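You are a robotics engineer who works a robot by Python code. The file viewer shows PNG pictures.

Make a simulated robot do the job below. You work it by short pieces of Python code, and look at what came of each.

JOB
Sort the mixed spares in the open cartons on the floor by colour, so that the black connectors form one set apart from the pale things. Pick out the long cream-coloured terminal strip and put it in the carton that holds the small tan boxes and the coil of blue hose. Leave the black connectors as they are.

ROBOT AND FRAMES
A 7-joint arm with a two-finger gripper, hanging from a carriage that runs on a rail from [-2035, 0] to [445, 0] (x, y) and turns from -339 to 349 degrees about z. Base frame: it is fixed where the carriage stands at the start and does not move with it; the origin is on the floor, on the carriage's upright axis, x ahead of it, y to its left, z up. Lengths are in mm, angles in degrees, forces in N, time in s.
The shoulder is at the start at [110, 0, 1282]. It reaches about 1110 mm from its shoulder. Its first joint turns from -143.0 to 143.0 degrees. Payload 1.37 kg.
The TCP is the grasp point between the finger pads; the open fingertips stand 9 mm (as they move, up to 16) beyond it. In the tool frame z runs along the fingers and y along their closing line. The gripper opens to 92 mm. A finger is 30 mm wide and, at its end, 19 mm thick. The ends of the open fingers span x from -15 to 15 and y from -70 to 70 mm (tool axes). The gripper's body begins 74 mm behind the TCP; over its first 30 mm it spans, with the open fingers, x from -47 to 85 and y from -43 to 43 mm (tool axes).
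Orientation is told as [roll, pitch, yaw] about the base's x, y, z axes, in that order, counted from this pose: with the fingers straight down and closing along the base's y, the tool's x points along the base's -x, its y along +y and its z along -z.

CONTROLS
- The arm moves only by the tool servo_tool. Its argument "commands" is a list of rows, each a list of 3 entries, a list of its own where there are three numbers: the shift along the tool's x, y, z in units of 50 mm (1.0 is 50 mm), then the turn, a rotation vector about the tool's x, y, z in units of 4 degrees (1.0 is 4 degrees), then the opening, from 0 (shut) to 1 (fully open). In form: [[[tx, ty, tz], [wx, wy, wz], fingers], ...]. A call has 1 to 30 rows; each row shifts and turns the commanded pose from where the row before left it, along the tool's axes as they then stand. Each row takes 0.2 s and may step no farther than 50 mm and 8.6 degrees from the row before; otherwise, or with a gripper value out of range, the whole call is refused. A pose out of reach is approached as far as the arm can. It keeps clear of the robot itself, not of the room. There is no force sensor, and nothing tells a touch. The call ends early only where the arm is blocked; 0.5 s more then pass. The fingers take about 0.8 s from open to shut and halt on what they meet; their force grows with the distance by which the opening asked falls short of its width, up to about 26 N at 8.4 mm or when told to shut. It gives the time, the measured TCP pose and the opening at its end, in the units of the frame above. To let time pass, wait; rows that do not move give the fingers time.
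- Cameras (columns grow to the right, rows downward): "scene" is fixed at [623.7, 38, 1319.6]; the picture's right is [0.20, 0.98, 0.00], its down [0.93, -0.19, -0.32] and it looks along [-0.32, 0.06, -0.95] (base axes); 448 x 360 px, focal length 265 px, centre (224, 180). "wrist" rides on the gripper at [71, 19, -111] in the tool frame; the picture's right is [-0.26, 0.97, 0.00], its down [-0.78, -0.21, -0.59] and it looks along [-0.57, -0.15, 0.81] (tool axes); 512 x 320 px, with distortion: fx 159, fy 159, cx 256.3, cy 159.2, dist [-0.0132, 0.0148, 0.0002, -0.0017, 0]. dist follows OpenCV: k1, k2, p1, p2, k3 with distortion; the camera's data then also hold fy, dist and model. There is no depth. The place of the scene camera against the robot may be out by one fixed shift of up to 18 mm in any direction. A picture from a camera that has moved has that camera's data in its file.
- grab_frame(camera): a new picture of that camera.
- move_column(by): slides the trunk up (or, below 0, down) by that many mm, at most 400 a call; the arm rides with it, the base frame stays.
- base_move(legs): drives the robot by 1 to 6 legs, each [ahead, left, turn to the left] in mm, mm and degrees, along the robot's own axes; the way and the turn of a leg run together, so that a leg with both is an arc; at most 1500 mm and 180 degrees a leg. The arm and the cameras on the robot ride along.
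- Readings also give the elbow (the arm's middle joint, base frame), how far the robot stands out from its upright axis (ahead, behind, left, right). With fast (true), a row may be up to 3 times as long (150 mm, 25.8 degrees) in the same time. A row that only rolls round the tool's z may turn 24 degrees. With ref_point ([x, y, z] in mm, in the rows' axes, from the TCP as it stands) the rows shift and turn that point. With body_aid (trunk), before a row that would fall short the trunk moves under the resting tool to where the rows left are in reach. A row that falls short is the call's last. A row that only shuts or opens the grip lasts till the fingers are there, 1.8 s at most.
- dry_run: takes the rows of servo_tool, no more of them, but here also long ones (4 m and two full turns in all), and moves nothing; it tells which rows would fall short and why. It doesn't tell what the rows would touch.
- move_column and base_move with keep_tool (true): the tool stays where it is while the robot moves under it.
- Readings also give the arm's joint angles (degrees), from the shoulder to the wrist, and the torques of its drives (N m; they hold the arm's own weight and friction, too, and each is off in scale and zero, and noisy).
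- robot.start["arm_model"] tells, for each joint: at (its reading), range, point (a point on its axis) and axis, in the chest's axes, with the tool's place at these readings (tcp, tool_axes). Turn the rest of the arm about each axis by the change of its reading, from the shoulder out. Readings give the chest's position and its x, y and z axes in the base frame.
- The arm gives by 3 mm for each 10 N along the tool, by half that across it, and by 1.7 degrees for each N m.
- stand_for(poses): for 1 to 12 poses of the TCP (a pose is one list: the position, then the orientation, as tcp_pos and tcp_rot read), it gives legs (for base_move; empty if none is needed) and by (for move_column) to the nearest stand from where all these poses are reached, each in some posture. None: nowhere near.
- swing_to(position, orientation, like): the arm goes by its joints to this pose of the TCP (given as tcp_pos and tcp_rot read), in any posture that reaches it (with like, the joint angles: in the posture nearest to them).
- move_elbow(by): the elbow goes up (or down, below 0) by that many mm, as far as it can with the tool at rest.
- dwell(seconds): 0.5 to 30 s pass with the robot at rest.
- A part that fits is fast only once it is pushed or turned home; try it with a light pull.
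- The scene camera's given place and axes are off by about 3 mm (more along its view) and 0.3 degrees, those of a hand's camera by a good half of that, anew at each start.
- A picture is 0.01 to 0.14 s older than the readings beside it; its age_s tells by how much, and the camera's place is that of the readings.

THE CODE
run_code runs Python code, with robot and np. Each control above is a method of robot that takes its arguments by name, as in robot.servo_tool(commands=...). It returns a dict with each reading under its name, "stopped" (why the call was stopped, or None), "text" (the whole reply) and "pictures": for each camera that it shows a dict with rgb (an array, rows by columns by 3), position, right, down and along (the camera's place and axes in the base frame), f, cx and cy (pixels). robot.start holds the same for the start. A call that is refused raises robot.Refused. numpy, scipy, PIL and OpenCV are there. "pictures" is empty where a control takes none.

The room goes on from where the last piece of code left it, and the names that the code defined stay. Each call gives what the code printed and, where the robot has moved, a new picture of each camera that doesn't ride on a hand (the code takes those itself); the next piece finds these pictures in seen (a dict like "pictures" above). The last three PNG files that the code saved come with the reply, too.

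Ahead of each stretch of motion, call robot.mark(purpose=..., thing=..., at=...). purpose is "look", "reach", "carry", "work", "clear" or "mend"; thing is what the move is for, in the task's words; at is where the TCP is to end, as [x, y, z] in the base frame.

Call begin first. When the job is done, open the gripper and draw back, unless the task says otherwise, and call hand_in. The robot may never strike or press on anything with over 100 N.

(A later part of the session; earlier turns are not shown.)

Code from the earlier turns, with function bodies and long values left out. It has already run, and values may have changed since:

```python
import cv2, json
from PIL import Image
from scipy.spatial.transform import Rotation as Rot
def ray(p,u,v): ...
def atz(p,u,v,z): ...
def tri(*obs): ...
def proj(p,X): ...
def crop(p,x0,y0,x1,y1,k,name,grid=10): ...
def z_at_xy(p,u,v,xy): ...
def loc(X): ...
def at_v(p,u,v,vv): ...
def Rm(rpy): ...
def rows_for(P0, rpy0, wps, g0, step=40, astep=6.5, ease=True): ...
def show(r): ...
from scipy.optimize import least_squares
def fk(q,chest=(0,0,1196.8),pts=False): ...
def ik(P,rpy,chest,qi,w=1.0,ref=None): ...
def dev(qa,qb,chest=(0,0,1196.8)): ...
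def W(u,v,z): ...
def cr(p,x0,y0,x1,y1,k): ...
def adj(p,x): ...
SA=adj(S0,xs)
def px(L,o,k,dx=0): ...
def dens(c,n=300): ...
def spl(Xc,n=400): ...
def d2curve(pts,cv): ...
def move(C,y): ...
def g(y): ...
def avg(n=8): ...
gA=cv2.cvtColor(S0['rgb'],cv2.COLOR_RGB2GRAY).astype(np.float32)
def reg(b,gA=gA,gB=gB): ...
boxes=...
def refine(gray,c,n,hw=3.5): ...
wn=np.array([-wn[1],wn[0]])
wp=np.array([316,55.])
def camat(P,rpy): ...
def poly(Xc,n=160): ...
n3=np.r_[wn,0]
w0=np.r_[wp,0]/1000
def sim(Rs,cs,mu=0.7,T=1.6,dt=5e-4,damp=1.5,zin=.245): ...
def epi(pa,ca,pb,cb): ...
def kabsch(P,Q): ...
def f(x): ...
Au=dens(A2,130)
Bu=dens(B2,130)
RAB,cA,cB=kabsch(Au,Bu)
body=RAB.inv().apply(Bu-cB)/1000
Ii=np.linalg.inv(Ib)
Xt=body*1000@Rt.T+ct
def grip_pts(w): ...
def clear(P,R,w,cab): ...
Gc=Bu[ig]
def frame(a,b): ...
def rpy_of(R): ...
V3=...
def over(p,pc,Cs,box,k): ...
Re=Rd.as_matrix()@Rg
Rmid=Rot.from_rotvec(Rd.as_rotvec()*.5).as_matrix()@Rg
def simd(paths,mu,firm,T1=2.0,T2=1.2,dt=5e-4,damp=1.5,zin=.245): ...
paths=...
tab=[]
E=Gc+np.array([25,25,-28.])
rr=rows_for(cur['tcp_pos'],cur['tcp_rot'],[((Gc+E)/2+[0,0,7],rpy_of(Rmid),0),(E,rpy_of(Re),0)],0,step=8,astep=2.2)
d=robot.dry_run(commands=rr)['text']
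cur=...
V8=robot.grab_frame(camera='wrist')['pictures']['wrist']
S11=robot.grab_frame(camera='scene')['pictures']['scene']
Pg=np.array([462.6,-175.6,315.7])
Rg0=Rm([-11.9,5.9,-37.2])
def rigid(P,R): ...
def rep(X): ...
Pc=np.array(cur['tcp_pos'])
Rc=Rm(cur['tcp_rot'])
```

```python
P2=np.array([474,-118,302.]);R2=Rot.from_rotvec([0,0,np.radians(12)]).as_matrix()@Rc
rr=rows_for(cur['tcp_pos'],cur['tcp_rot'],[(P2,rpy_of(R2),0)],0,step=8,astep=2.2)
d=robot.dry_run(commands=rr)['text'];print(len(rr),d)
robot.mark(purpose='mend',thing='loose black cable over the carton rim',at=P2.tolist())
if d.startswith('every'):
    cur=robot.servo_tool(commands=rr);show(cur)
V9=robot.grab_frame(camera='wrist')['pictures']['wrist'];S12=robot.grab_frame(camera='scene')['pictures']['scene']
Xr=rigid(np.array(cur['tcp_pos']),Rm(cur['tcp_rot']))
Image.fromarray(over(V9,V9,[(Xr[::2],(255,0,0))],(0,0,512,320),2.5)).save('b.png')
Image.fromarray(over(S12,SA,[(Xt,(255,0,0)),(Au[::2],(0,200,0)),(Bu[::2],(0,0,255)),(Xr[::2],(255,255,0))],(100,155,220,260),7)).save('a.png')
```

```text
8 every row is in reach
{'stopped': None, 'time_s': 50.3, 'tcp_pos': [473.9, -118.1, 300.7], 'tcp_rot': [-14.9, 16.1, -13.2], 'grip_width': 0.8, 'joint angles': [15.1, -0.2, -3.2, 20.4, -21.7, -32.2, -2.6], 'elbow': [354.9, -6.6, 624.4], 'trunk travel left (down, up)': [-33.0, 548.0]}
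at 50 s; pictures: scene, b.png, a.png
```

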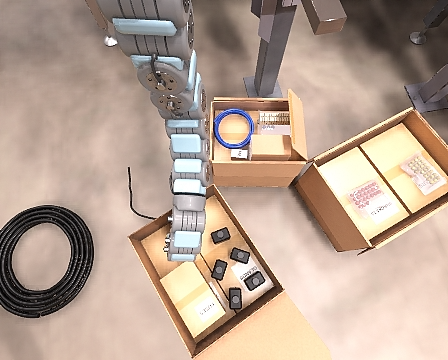

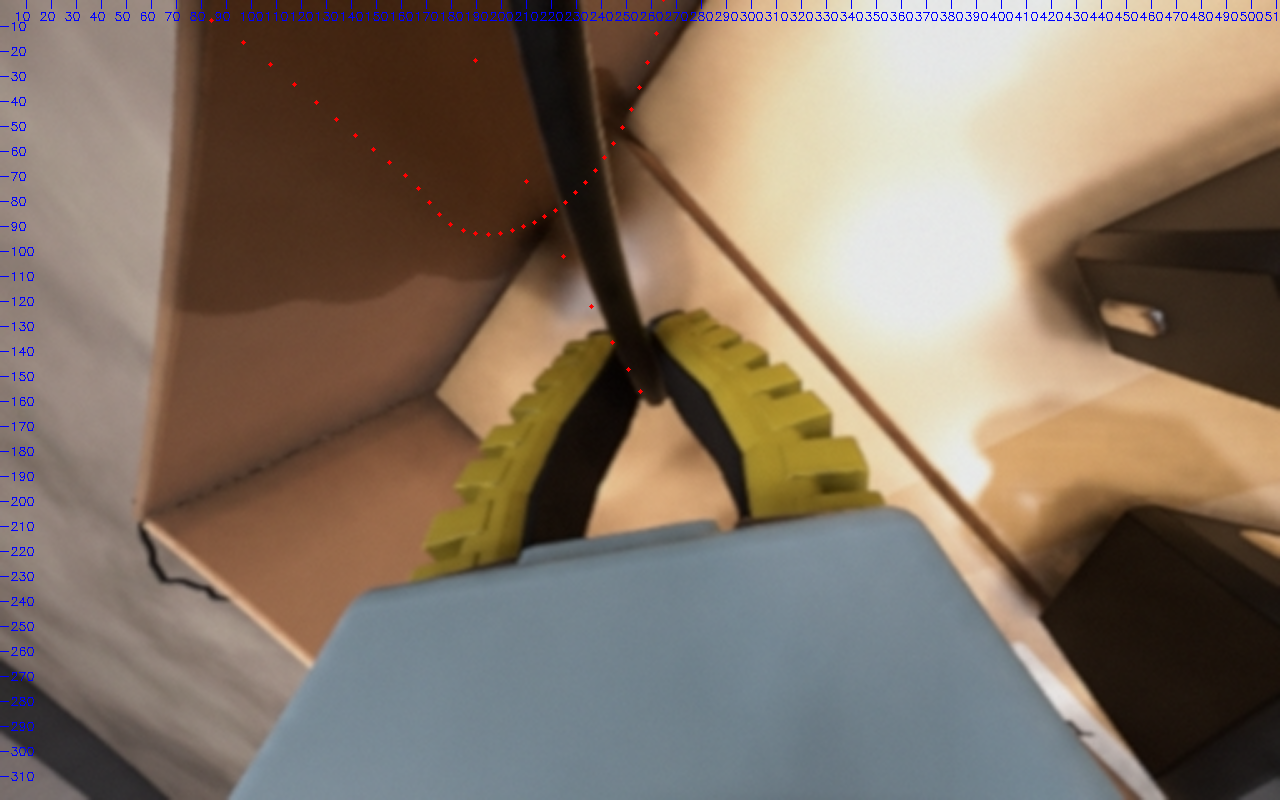

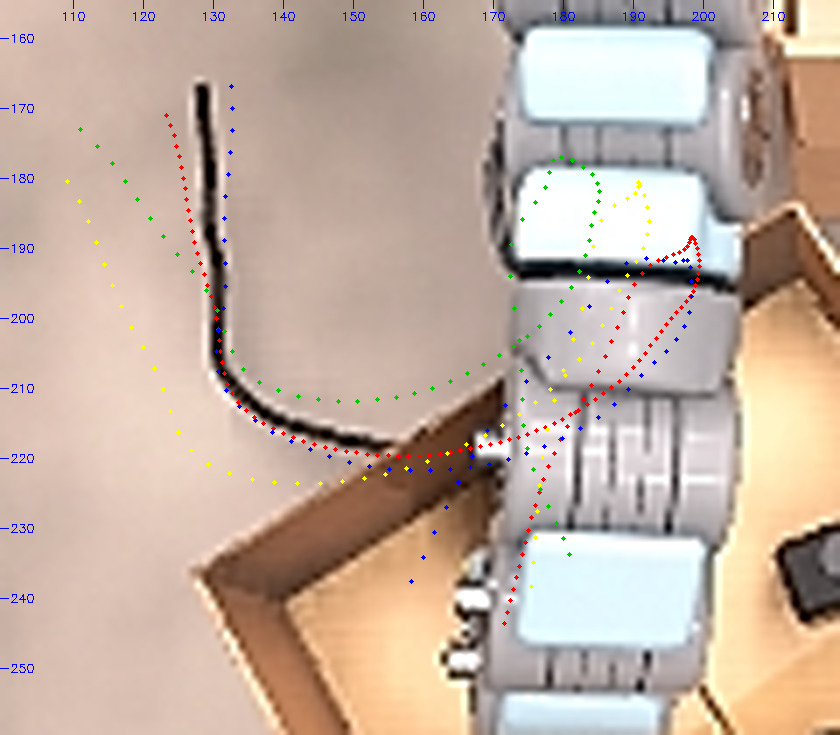

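```python
P3=np.array([484,-140,284.]);R3=Rot.from_rotvec([0,0,np.radians(5)]).as_matrix()@Re
print(clear(P3,R3,30,Xt),rep(rigid(P3,R3)))
rr=rows_for(cur['tcp_pos'],cur['tcp_rot'],[(P3+[0,3,9],rpy_of(R3),0),(P3,rpy_of(R3),0)],0,step=8,astep=2.2)
d=robot.dry_run(commands=rr)['text'];print(len(rr),d)
robot.mark(purpose='mend',thing='loose black cable over the carton rim',at=P3.tolist())
if d.startswith('every'):
    cur=robot.servo_tool(commands=rr);show(cur)
V10=robot.grab_frame(camera='wrist')['pictures']['wrist'];S13=robot.grab_frame(camera='scene')['pictures']['scene']
Xr=rigid(np.array(cur['tcp_pos']),Rm(cur['tcp_rot']))
Image.fromarray(over(V10,V10,[(Xr[::2],(255,0,0))],(0,0,512,320),2.5)).save('b.png')
Image.fromarray(over(S13,SA,[(Xt,(255,0,0)),(Au[::2],(0,200,0)),(Bu[::2],(0,0,255))],(100,155,220,260),7)).save('a.png')
print('inner floor',tri((V3,251.5,120),(V8,186.5,164),(V9,173.5,157.5)))
```

```text
[28. 46.  9. 24.] {'rot': np.float64(21.0), 'com': np.float64(44.0), 'zmin': np.float64(7.0), 'rim': np.float64(369.0), 'wall': np.float64(-43.0), 'end': array([115.2, 176.2]), 'dend': np.float64(25.0), 'dtip': np.float64(54.0)}
7 every row is in reach
{'stopped': None, 'time_s': 52.2, 'tcp_pos': [483.8, -141.4, 284.7], 'tcp_rot': [-15.0, 15.9, -20.5], 'grip_width': 1.8, 'joint angles': [20.0, 1.8, -2.8, 17.6, -20.1, -30.8, 1.9], 'elbow': [383.4, -27.6, 626.5], 'trunk travel left (down, up)': [-33.0, 548.0]}
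inner floor (array([ 454.9, -270.3,  250.6]), [1.3, 1.6, 0.3])
at 52 s; pictures: scene, b.png, a.png
```

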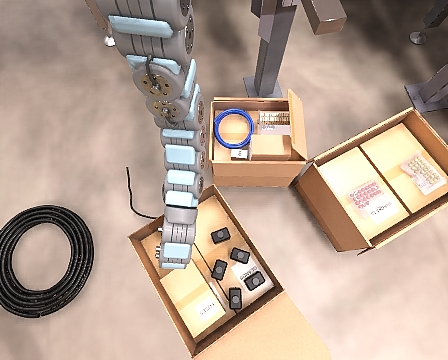

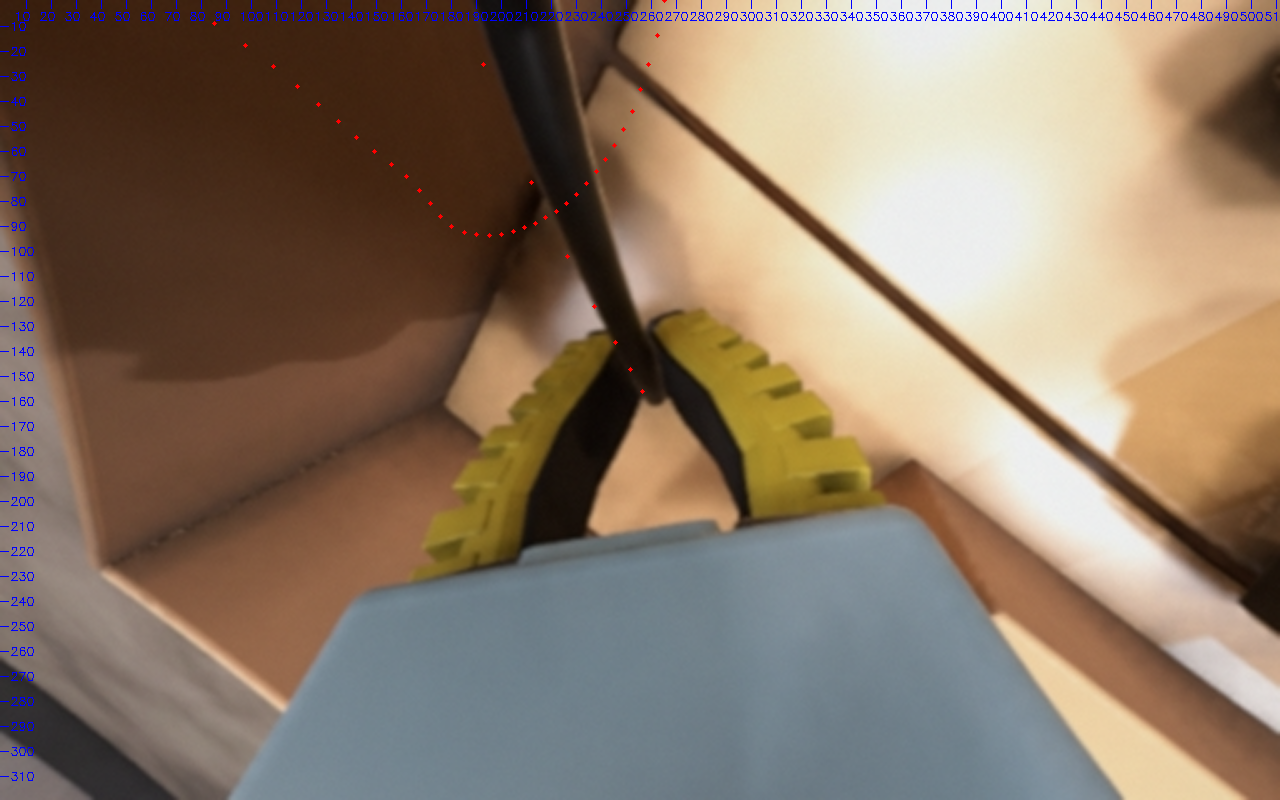

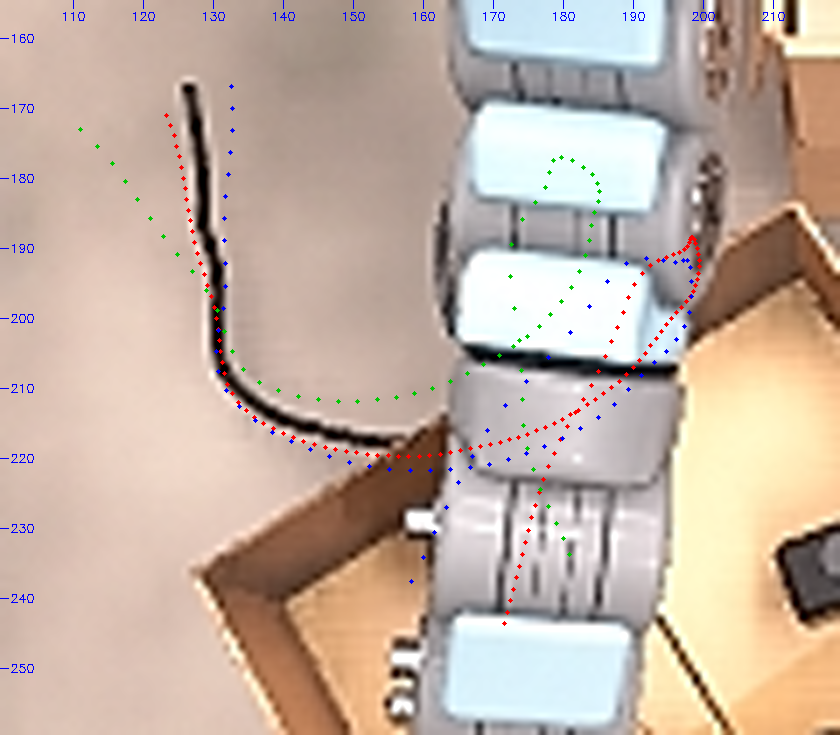

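```python
print(clear(P3,R3,55,Xt))
robot.mark(purpose='clear',thing='loose black cable over the carton rim',at=P3.tolist())
cur=robot.servo_tool(commands=[[[0,0,0],[0,0,0],g_] for g_ in(.15,.28,.42,.58)]);show(cur)
V11=robot.grab_frame(camera='wrist')['pictures']['wrist'];S14=robot.grab_frame(camera='scene')['pictures']['scene']
Image.fromarray(over(V11,V11,[(Xt[::2],(255,0,0))],(0,0,512,320),2.5)).save('b.png')
Image.fromarray(over(S14,SA,[(Xt,(255,0,0)),(Au[::2],(0,200,0)),(Bu[::2],(0,0,255))],(100,155,220,260),7)).save('a.png')
```

```text
[28. 46.  9. 24.]
{'stopped': None, 'time_s': 54.1, 'tcp_pos': [484.4, -141.2, 285.2], 'tcp_rot': [-15.0, 15.9, -20.5], 'grip_width': 54.6, 'joint angles': [20.0, 1.8, -2.8, 17.5, -20.1, -30.7, 2.0], 'elbow': [383.4, -27.6, 626.5], 'trunk travel left (down, up)': [-33.0, 548.0]}
at 54 s; pictures: scene, b.png, a.png
```

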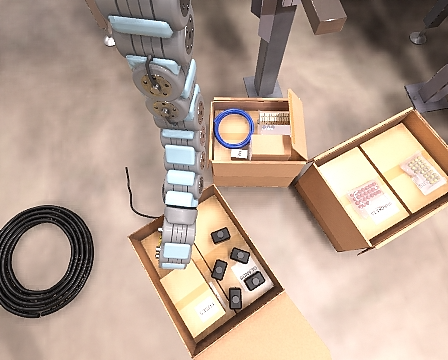

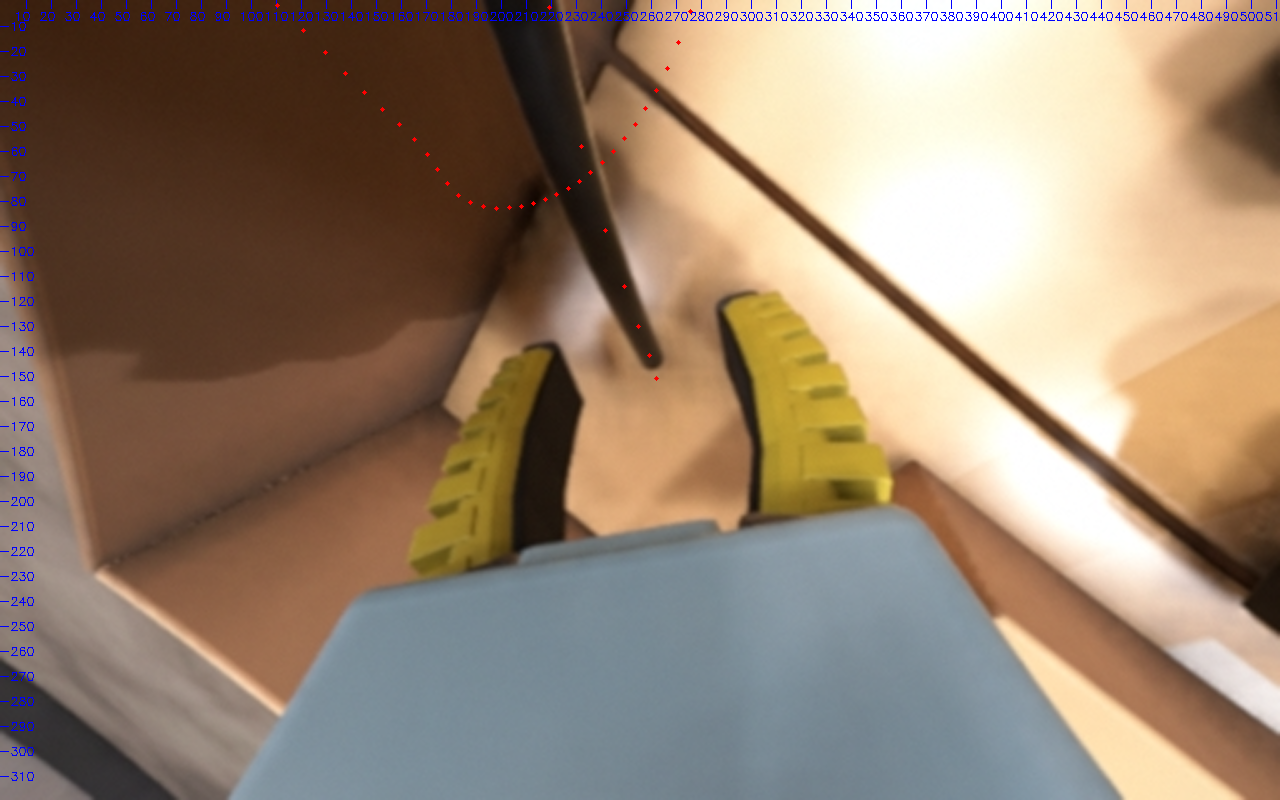

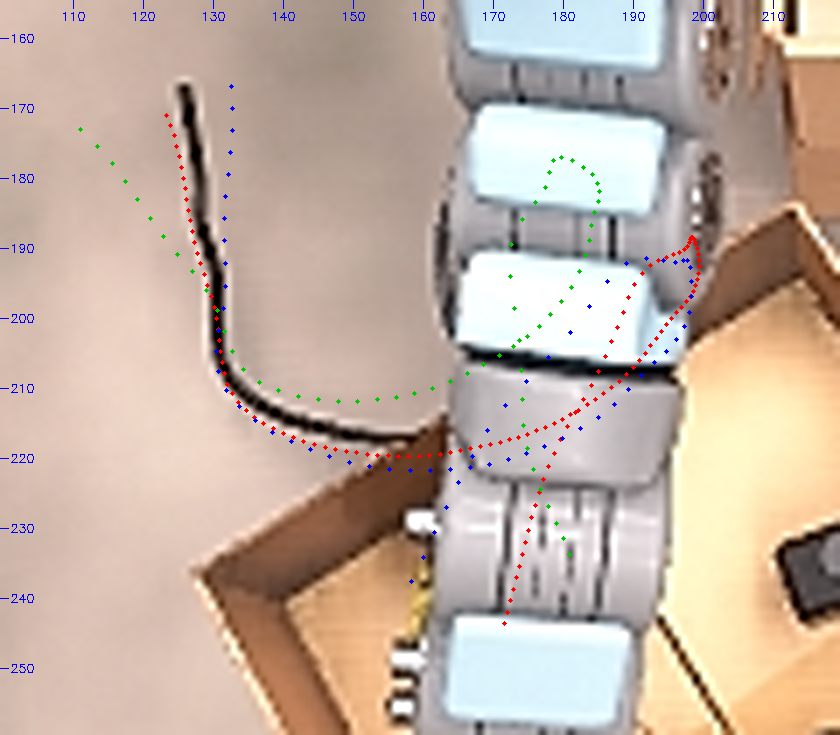

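```python
Pc=np.array(cur['tcp_pos']);Rc=Rm(cur['tcp_rot'])
U1=Pc-Rc[:,2]*45;U2=U1+np.array([0,0,85.])
rr=rows_for(cur['tcp_pos'],cur['tcp_rot'],[(U1,cur['tcp_rot'],.6),(U1+[0,0,45],[-10,10,-20.5],.75),(U2,[-5,5,-20.5],1.0)],.58,step=26)
d=robot.dry_run(commands=rr)['text'];print(len(rr),d)
if d.startswith('every'):
    robot.mark(purpose='clear',thing='loose black cable over the carton rim',at=(U2+[0,0,170]).tolist())
    cur=robot.servo_tool(commands=rr);show(cur)
    V12=robot.grab_frame(camera='wrist')['pictures']['wrist']
    cur=robot.move_column(by=170);show(cur)
    V13=robot.grab_frame(camera='wrist')['pictures']['wrist'];S15=robot.grab_frame(camera='scene')['pictures']['scene']
    Image.fromarray(over(V12,V12,[(Xt[::2],(255,0,0))],(50,0,400,220),4)).save('c.png')
    Image.fromarray(over(V13,V13,[(Xt[::2],(255,0,0)),(Au[::2],(0,200,0)),(Bu[::2],(0,0,255))],(100,0,400,220),4)).save('b.png')
    Image.fromarray(over(S15,SA,[(Xt,(255,0,0)),(Au[::2],(0,200,0)),(Bu[::2],(0,0,255))],(100,155,220,260),7)).save('a.png')
```

```text
8 every row is in reach
{'stopped': None, 'time_s': 56.3, 'tcp_pos': [498.4, -134.0, 412.7], 'tcp_rot': [-5.0, 5.0, -20.2], 'grip_width': 91.7, 'joint angles': [23.1, -3.3, -4.3, 29.8, -15.0, -37.7, -9.6], 'elbow': [329.2, -12.0, 657.8], 'trunk travel left (down, up)': [-33.0, 548.0]}
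{'stopped': None, 'time_s': 58.9, 'tcp_pos': [498.4, -135.0, 581.2], 'tcp_rot': [-5.0, 5.0, -20.2], 'grip_width': 91.7, 'joint angles': [23.0, -3.3, -4.4, 29.9, -15.3, -37.8, -9.6], 'elbow': [327.6, -10.4, 827.6], 'trunk travel left (down, up)': [-203.0, 378.0]}
at 59 s; pictures: scene, c.png, b.png, a.png
```

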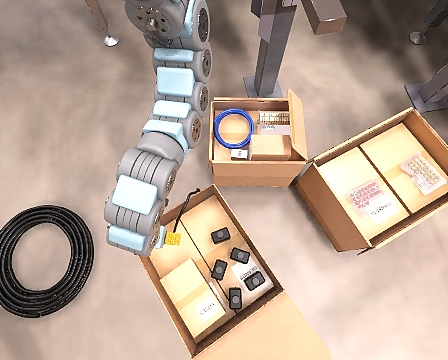

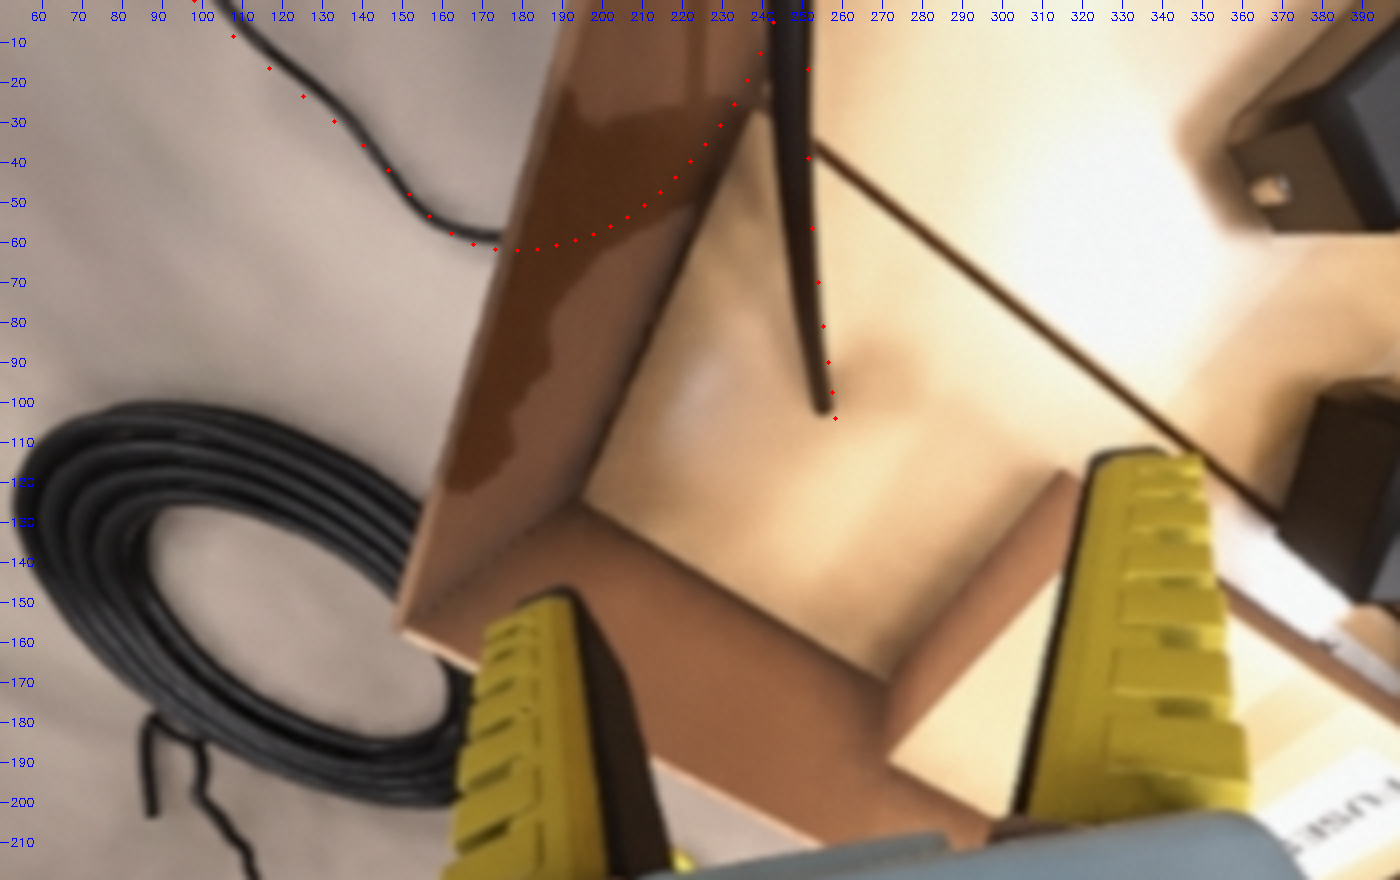

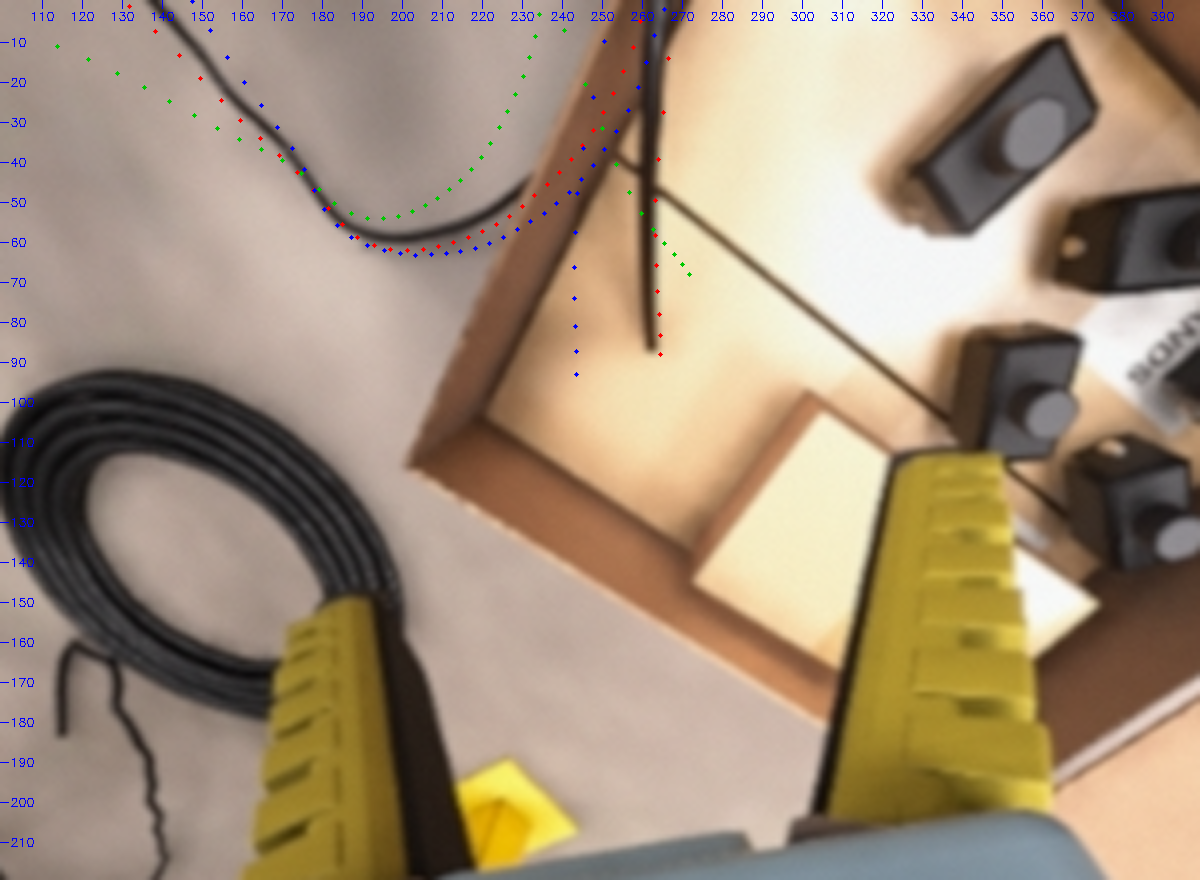

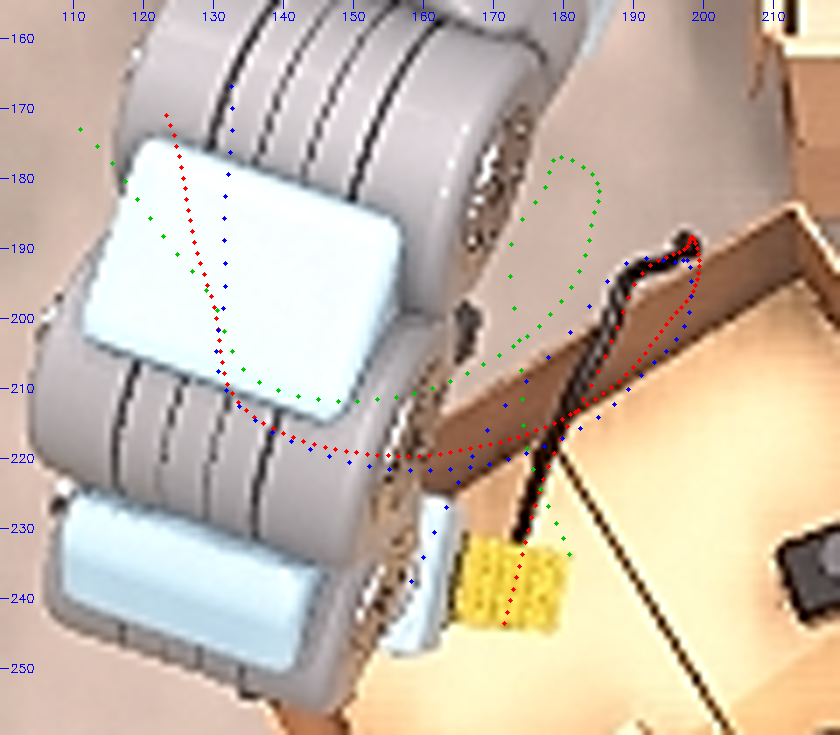

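```python
cur=robot.dwell(seconds=8)
V14=robot.grab_frame(camera='wrist')['pictures']['wrist'];SF=avg()
gg=lambda p:cv2.cvtColor(p['rgb'],cv2.COLOR_RGB2GRAY).astype(np.float32)
print('cable creep px',reg((250,70,275,100),gg(V13),gg(V14)),reg((150,15,220,66),gg(V13),gg(V14)))
gF=cv2.cvtColor(SF,cv2.COLOR_RGB2GRAY)
for k in('B corner','C corner','D corner','conn1','conn2','conn3','conn4','conn5','tanbox','blue','whitebox','black coil','right carton'):print(k,reg(boxes[k],gA,gF))
a13=px([(150,0),(200,55),(245,110),(290,150),(330,212),(400,238),(470,222),(525,188)],(100,0),4);b13=px([(652,20),(648,200),(652,350)],(100,0),4)
a12=px([(222,0),(280,62),(350,118),(410,205),(450,230),(500,237)],(50,0),4);b12=px([(790,10),(800,230),(823,412)],(50,0),4)
aS=px([(184,88),(200,190),(205,240),(217,275),(219,350),(250,402),(320,428),(405,438)],(100,155),7);bS=px([(688,240),(628,275),(600,340),(560,425),(535,480),(521,538)],(100,155),7)
def g(y):
    c=Xt.mean(0);N=Rot.from_rotvec(np.radians(y[3:])).apply(Xt-c)+c+y[:3];m=proj(V13,N);m2=proj(V12,N);n=proj(SA,N)
    return np.concatenate([d2curve(a13,m[:60]),d2curve(b13,m[108:]),m[-1]-b13[-1],d2curve(a12,m2[:50])/1.5,d2curve(b12,m2[112:])/1.5,(m2[-1]-b12[-1])/1.5,d2curve(aS,n[:60])*2,(n[0]-aS[0])*2,d2curve(bS,n[80:])*2])
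rz=least_squares(g,np.zeros(6));c=Xt.mean(0);XF=Rot.from_rotvec(np.radians(rz.x[3:])).apply(Xt-c)+c+rz.x[:3];print(rz.x.round(1),np.sqrt(np.mean(rz.fun**2)),rep(XF))
Image.fromarray(cv2.resize(SF.astype(np.uint8),None,fx=3,fy=3,interpolation=cv2.INTER_CUBIC)).save('a.png')
```

```text
cable creep px (array([ 0.  , -0.14], dtype=float32), 0.994) (array([ 0.08, -0.17], dtype=float32), 0.988)
B corner (array([0.01, 0.01], dtype=float32), 0.998)
C corner (array([-0.01, -0.01], dtype=float32), 0.999)
D corner (array([-0.04,  0.03], dtype=float32), 0.997)
conn1 (array([0.02, 0.02], dtype=float32), 0.998)
conn2 (array([0.02, 0.  ], dtype=float32), 0.994)
conn3 (array([0.02, 0.09], dtype=float32), 0.992)
conn4 (array([0.02, 0.05], dtype=float32), 0.997)
conn5 (array([0.  , 0.03], dtype=float32), 0.999)
tanbox (array([0.02, 0.33], dtype=float32), 0.957)
blue (array([ 0.02, -0.06], dtype=float32), 0.983)
whitebox (array([ 0.04, -0.05], dtype=float32), 0.977)
black coil (array([-0.,  0.], dtype=float32), 0.999)
right carton (array([-0.,  0.], dtype=float32), 1.0)
[-8.8  5.4  8.6 -0.9 -1.6 -2.1] 1.0426501636174463 {'rot': np.float64(26.0), 'com': np.float64(36.0), 'zmin': np.float64(14.0), 'rim': np.float64(378.0), 'wall': np.float64(-32.0), 'end': array([125.4, 167.4]), 'dend': np.float64(71.0), 'dtip': np.float64(49.0)}
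at 67 s; pictures: scene, a.png
```

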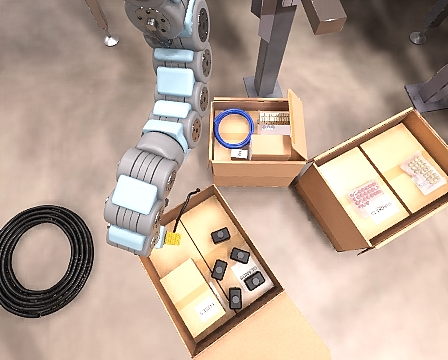

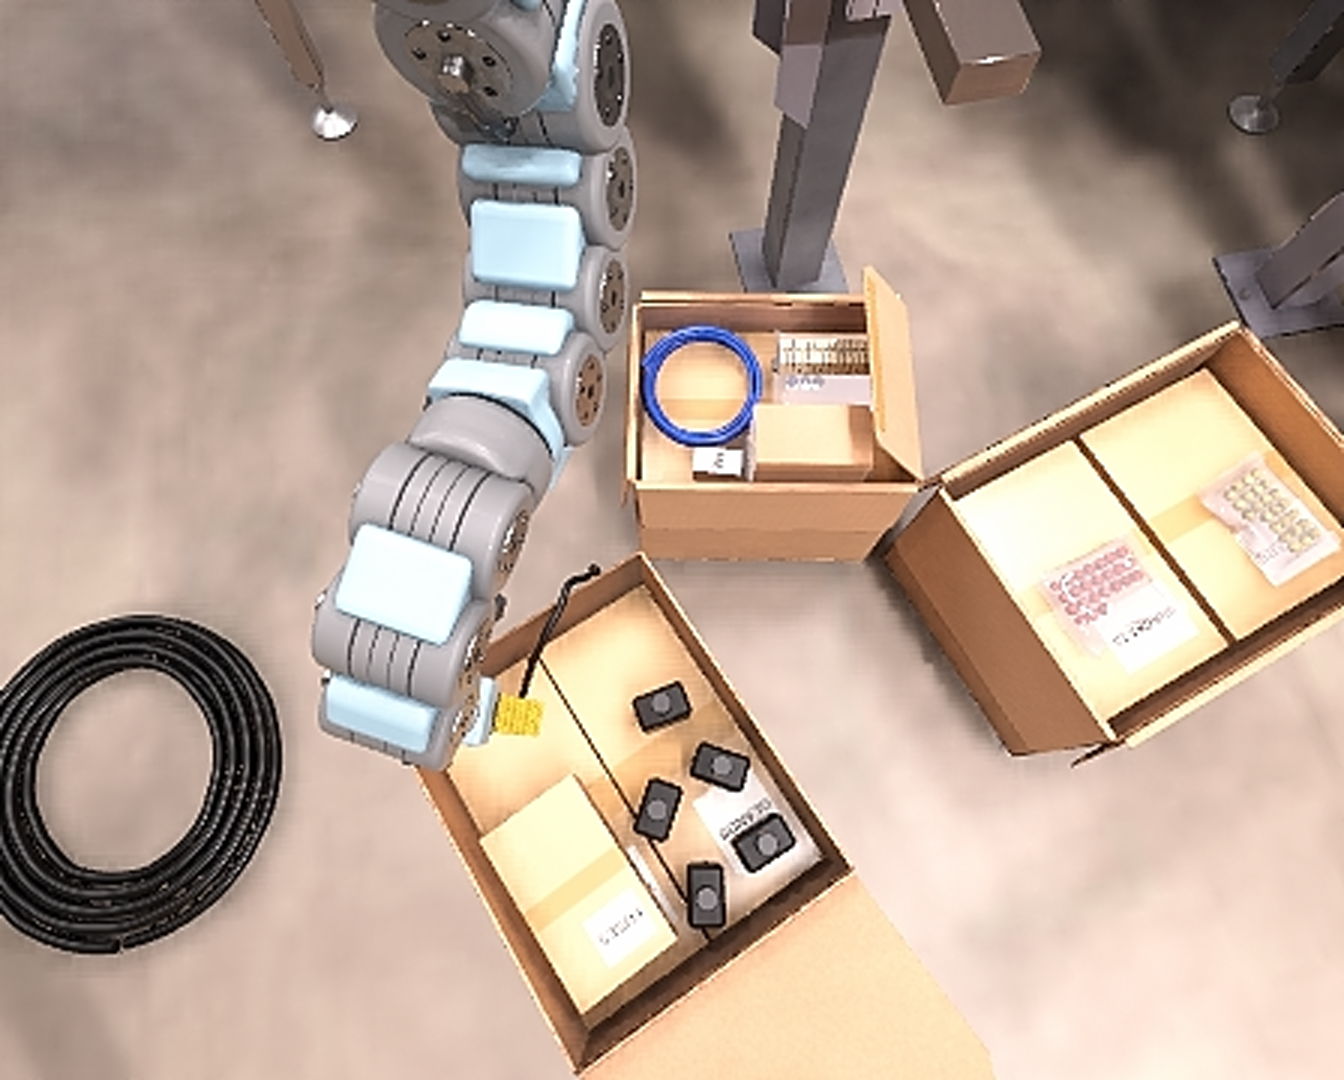

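Request:
hand_in()

```text
Handed in.
```

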